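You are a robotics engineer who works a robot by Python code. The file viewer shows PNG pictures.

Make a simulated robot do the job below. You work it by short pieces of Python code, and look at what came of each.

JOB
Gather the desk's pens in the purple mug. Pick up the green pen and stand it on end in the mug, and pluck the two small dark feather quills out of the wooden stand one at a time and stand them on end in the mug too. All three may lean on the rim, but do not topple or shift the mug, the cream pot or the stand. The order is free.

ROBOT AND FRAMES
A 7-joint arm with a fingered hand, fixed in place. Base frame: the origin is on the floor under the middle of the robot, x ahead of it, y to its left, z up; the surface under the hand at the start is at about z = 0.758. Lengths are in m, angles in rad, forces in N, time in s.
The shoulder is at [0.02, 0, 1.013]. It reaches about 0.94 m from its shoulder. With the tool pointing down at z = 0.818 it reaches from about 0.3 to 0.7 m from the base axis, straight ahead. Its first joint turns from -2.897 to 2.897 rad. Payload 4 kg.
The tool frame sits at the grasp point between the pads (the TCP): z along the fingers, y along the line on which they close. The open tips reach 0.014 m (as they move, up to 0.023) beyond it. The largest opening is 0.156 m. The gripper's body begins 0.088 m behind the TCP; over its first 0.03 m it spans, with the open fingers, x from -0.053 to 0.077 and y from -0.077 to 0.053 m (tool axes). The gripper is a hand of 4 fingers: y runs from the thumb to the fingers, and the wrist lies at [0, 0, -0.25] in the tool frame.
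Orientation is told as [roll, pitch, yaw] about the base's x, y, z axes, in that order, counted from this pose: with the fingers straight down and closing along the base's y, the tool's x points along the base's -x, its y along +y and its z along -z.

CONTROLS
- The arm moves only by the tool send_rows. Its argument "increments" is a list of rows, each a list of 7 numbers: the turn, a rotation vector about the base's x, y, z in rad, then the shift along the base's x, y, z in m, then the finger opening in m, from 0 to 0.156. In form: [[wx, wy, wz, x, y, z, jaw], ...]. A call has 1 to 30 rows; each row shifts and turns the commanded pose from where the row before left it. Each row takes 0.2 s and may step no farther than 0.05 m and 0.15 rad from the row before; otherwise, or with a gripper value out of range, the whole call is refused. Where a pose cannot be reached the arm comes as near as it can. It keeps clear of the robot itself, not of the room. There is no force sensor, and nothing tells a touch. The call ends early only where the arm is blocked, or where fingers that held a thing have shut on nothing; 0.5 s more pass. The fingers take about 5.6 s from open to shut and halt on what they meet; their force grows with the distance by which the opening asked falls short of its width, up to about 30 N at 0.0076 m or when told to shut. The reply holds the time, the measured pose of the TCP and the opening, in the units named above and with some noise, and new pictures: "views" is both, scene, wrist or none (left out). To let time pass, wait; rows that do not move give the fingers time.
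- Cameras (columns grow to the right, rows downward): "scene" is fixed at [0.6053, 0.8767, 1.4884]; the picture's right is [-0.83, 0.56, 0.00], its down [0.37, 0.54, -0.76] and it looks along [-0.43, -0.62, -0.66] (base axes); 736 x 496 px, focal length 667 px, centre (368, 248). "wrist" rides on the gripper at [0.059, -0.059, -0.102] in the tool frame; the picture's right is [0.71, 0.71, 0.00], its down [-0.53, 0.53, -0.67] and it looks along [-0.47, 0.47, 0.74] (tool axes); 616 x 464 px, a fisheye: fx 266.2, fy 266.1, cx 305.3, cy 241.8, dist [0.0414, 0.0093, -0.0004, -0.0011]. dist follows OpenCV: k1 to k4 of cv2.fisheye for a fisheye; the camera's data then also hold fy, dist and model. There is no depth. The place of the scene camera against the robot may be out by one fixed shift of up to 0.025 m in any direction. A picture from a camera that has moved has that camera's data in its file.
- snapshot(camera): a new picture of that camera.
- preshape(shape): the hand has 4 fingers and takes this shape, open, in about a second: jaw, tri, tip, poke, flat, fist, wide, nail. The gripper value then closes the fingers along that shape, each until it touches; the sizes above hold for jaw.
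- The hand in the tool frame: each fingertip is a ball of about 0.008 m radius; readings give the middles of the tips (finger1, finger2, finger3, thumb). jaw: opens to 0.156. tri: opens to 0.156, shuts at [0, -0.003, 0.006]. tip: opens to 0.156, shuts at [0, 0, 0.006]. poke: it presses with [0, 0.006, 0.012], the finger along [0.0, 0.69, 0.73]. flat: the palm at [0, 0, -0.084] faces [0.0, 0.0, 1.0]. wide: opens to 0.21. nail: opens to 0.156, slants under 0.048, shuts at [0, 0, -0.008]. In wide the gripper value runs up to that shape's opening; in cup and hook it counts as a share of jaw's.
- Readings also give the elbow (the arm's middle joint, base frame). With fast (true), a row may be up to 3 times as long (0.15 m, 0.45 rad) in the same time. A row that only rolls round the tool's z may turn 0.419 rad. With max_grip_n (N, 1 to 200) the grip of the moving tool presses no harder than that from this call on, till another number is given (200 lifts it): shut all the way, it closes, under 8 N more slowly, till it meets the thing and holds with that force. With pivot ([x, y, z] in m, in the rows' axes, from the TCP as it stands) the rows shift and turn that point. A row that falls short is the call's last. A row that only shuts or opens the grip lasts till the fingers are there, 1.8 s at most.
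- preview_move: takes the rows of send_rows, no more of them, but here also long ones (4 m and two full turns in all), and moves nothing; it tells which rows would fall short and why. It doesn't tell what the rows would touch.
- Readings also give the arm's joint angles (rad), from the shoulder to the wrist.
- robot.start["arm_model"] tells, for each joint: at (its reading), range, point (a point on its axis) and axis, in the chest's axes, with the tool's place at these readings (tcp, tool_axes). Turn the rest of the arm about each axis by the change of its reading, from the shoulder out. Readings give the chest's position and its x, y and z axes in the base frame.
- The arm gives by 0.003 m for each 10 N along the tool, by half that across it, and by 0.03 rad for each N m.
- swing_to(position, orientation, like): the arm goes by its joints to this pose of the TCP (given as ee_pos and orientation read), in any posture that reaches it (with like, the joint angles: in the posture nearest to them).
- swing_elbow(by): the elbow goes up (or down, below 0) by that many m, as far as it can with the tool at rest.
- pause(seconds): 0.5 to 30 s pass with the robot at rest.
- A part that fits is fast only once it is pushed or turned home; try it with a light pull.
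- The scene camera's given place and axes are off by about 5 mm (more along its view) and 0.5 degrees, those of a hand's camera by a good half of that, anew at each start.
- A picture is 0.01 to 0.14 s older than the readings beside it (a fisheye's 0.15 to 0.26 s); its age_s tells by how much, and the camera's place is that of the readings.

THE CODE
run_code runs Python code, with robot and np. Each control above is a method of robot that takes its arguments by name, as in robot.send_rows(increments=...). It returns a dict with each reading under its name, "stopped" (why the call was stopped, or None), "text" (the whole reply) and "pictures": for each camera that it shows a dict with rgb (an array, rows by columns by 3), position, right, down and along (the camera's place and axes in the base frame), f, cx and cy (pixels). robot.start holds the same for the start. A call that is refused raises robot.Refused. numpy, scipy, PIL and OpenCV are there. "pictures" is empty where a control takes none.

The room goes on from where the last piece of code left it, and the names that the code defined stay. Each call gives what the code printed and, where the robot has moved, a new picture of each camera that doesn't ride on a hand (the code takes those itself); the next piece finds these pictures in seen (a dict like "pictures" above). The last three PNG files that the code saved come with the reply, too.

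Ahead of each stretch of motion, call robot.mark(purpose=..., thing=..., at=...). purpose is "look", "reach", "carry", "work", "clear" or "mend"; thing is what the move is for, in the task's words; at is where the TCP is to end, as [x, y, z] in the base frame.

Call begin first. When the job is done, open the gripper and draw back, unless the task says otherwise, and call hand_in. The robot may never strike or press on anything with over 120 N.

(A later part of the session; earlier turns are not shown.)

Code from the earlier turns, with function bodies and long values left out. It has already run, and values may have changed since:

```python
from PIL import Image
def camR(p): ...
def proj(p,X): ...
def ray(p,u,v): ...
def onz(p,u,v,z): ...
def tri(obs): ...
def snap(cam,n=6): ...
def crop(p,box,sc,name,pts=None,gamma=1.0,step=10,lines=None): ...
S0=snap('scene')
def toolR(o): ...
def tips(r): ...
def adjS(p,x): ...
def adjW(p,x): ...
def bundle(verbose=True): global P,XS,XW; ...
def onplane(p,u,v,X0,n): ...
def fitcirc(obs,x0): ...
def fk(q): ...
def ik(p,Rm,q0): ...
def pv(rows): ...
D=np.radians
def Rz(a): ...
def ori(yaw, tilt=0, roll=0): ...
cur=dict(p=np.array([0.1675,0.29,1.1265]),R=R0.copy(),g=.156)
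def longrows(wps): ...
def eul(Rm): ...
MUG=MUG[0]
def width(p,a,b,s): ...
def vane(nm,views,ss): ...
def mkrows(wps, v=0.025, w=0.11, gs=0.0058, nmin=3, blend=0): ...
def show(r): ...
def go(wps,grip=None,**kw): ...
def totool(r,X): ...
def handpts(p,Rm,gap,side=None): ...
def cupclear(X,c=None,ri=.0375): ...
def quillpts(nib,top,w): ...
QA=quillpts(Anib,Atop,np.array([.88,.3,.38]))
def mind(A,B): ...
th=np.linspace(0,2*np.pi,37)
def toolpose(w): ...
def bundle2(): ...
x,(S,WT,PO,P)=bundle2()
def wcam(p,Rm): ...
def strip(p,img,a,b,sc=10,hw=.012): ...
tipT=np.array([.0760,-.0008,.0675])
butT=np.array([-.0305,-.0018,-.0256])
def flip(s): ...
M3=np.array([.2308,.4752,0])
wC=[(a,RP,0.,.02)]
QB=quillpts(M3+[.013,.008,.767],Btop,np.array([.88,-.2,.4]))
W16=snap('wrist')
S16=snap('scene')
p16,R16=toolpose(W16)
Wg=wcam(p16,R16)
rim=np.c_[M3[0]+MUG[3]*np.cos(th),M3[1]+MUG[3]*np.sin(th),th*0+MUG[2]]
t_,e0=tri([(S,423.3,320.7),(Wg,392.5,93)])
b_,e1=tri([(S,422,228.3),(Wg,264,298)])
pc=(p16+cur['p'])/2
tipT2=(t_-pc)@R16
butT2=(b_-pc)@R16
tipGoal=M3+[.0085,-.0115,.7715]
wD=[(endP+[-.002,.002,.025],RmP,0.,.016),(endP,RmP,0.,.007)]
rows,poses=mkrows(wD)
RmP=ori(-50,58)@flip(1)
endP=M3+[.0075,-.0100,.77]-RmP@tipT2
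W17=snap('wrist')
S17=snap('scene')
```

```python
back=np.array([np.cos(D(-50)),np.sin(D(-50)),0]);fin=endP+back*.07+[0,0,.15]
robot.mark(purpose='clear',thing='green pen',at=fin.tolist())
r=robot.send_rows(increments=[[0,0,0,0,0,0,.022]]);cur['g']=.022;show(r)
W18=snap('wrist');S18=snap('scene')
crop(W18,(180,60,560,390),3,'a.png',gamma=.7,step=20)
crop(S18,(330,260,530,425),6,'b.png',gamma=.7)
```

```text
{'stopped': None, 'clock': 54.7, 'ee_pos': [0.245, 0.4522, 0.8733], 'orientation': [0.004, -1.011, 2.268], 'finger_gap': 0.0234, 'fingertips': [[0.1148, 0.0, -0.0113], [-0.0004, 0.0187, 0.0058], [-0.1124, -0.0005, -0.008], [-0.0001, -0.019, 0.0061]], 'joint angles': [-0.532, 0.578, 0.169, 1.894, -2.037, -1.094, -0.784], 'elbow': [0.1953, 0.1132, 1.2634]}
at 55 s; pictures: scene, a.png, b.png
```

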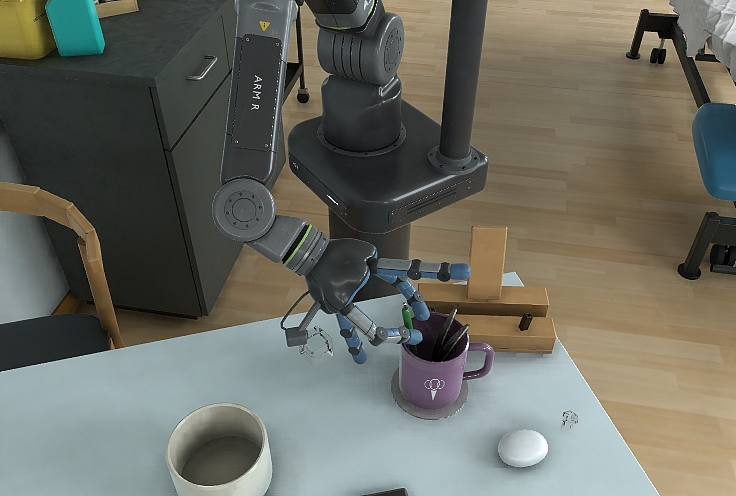

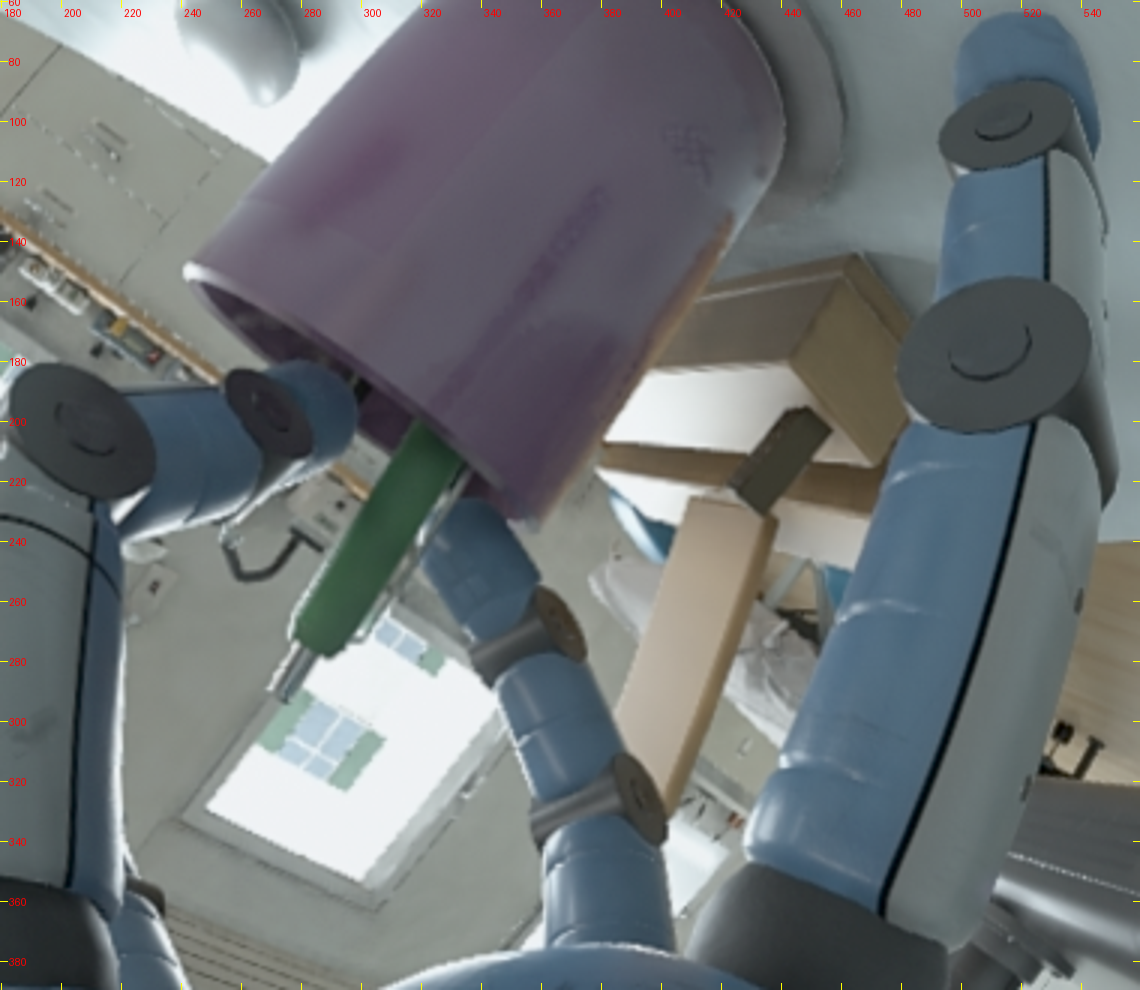

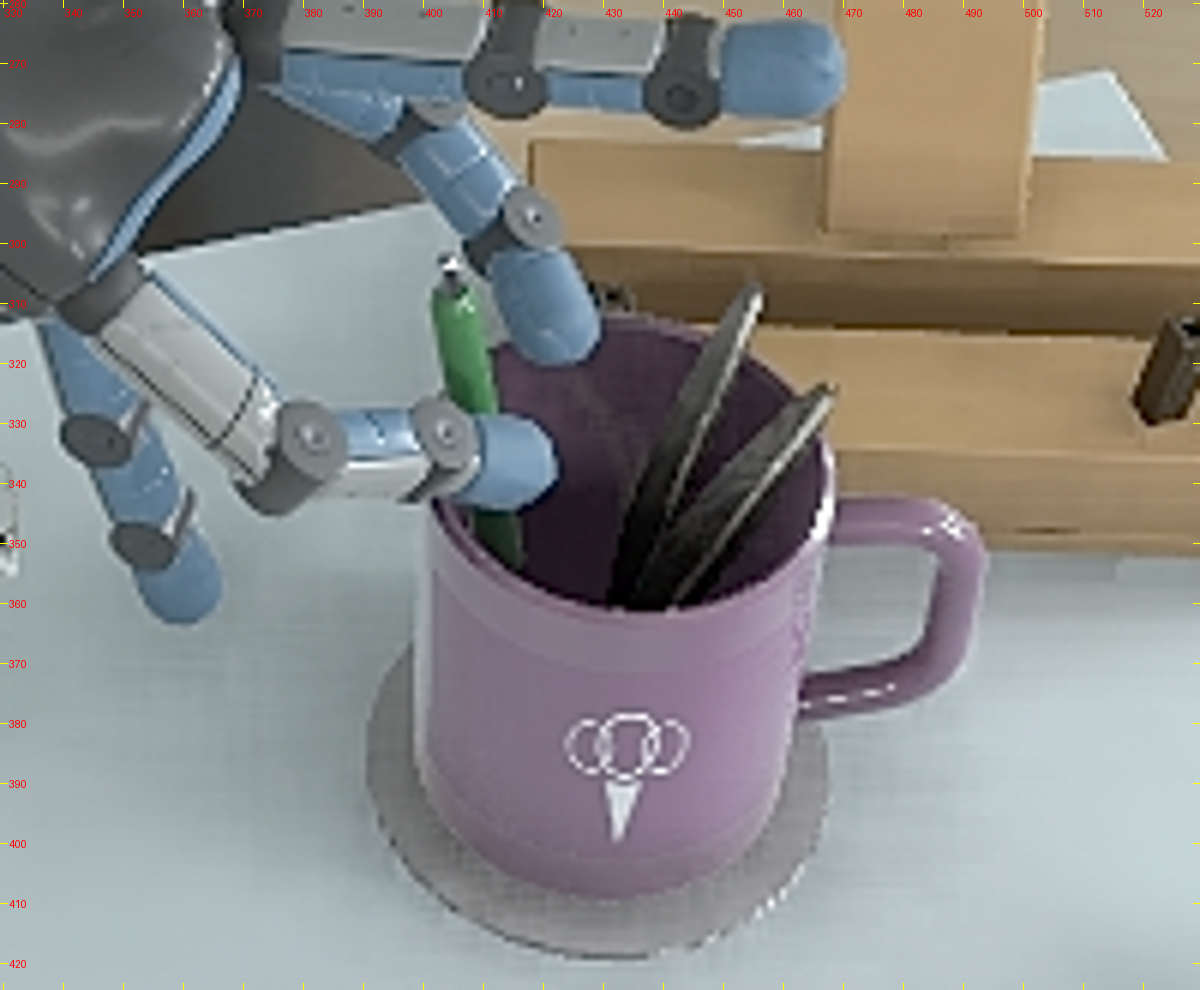

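```python
r19=go([(endP+[0,0,.05],RmP,.05,.012),(fin,ori(-50,45)@flip(1),.09,.02)],blend=1)
S19=snap('scene');r=robot.pause(seconds=2.0)
W20=snap('wrist');S20=snap('scene')
crop(W20,(200,0,560,260),3,'a.png',gamma=.7,step=20)
crop(S20,(370,215,590,430),5,'b.png',gamma=.7)
g0=S0['rgb'].astype(float);g1=S20['rgb'].astype(float);g1*=np.median(g0/np.maximum(g1,1))
Image.fromarray(np.clip(abs(g1-g0)*3,0,255).astype(np.uint8)).resize((1104,744)).save('c.png')
print(abs(S19['rgb'].astype(float)-S20['rgb'])[295:365,395:475].max())
```

```text
{'stopped': None, 'clock': 57.8, 'ee_pos': [0.2912, 0.3966, 1.0234], 'orientation': [-0.006, -0.784, 2.267], 'finger_gap': 0.0886, 'fingertips': [[0.113, 0.0003, -0.011], [-0.0005, 0.0536, 0.0053], [-0.1124, -0.0005, -0.008], [0.0005, -0.0518, 0.0057]], 'joint angles': [-0.527, 0.253, 0.079, 1.752, -2.349, -1.321, -0.37], 'elbow': [0.1202, 0.0625, 1.3202]}
err [ 0.0003 -0.0005  0.0004]
2.0
at 60 s; pictures: scene, a.png, b.png, c.png
```

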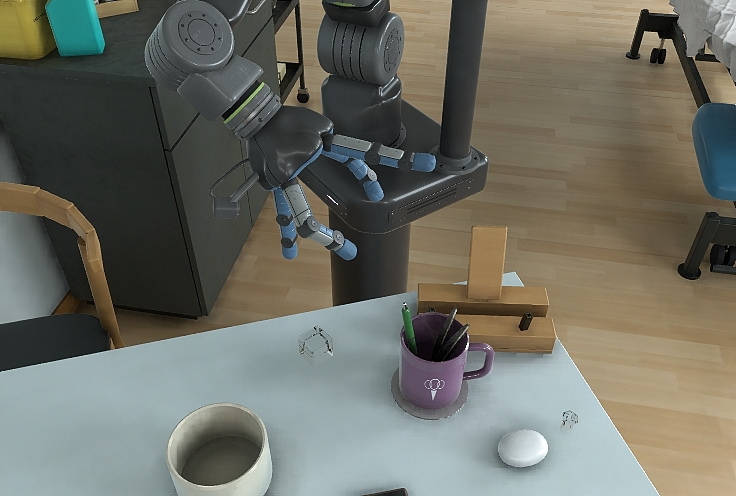

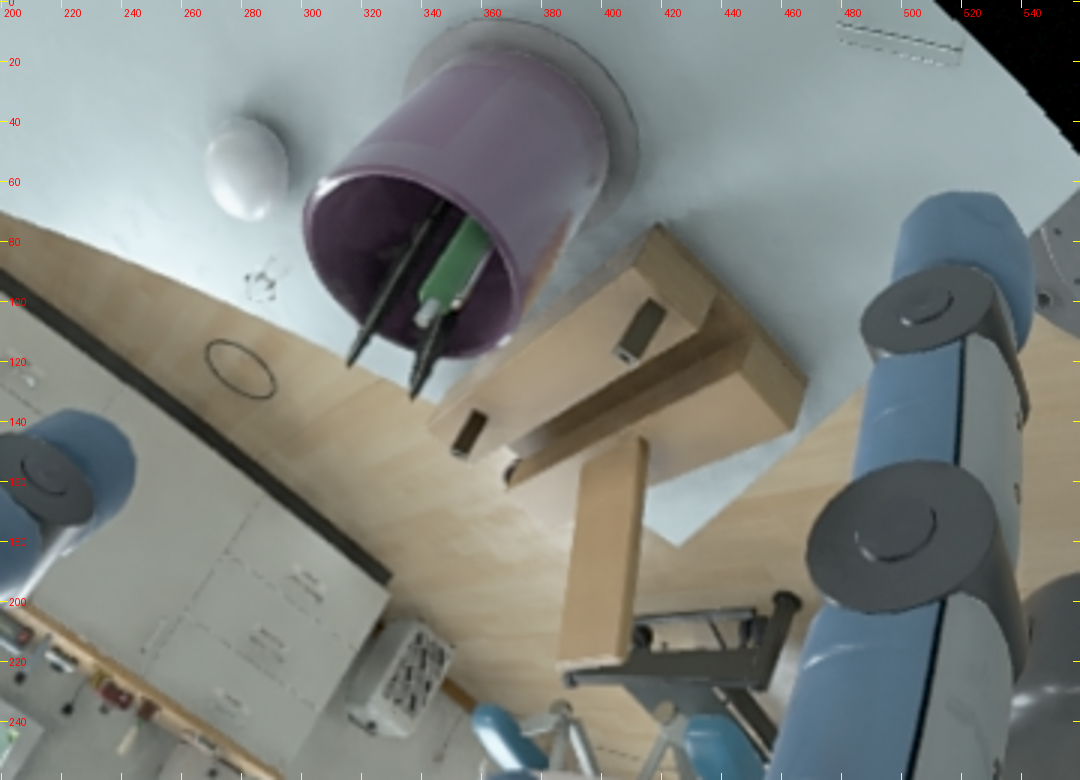

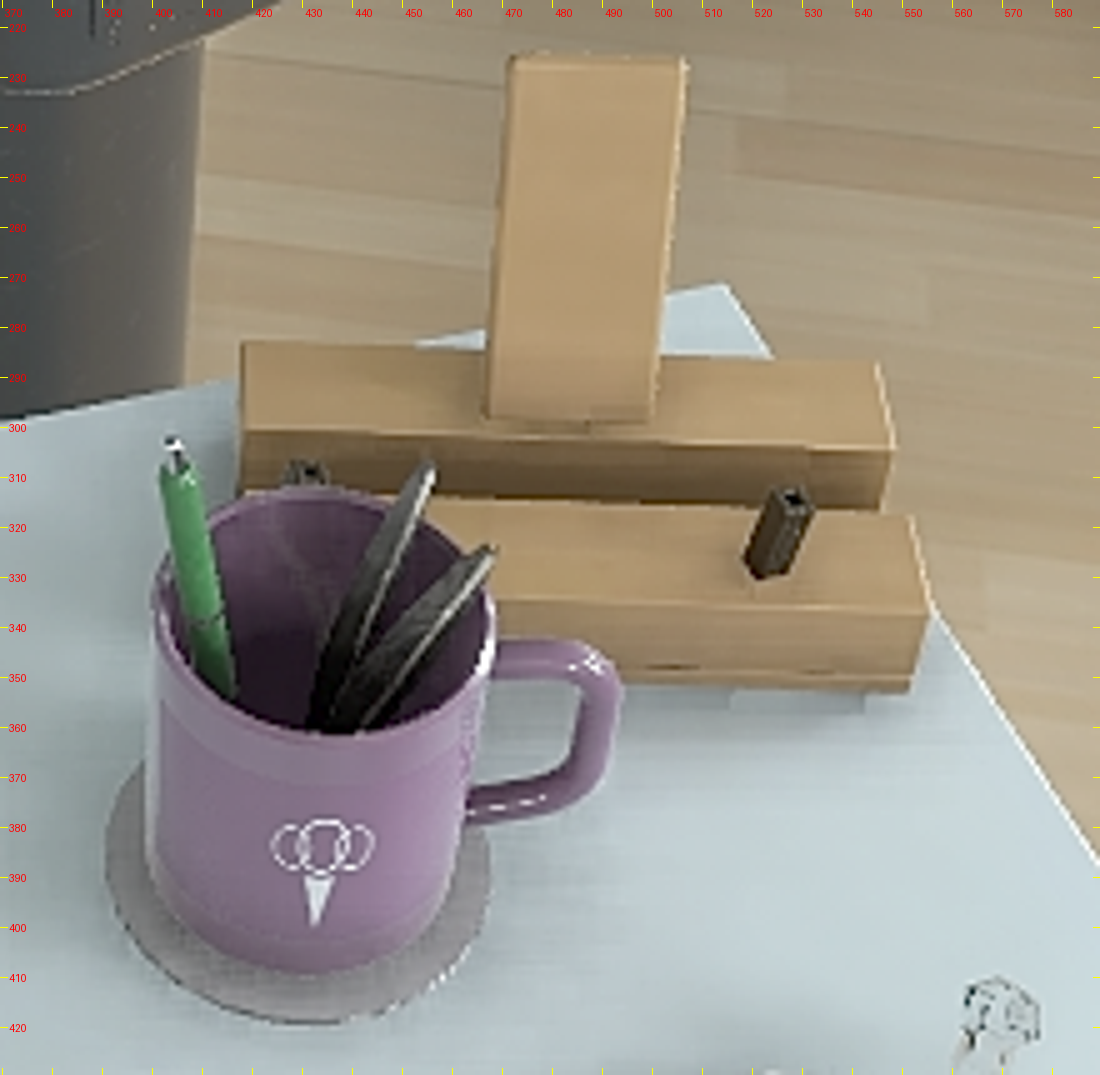

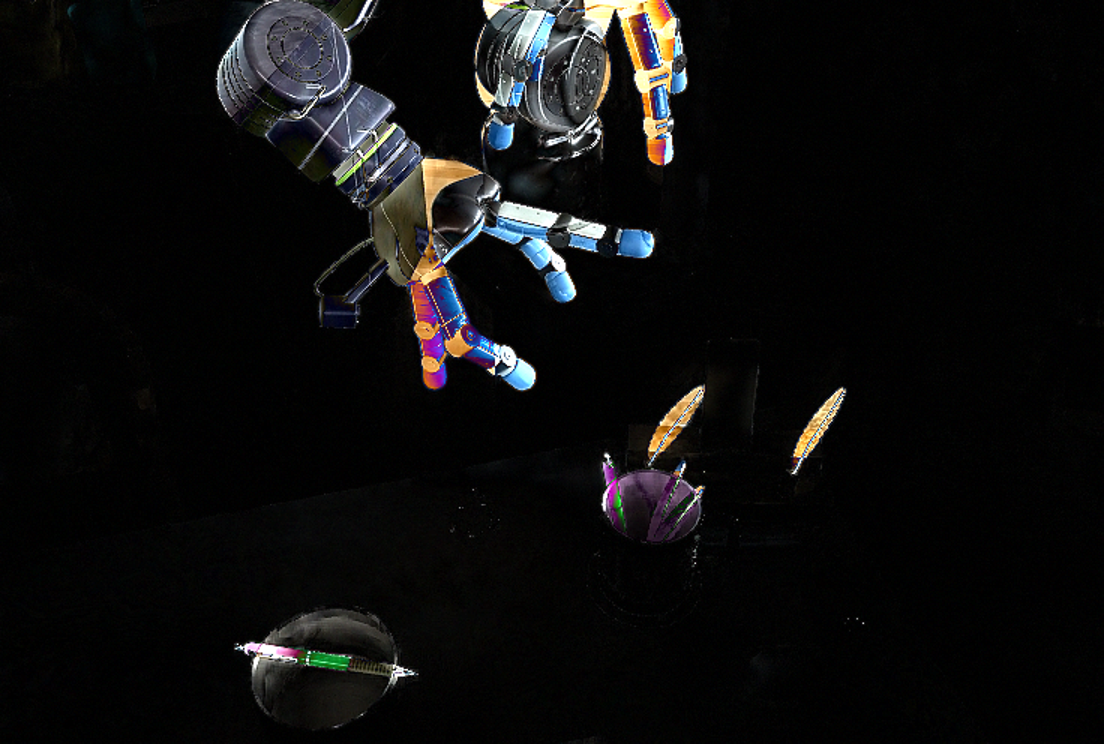

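Request:
hand_in()

```text
Handed in.
```

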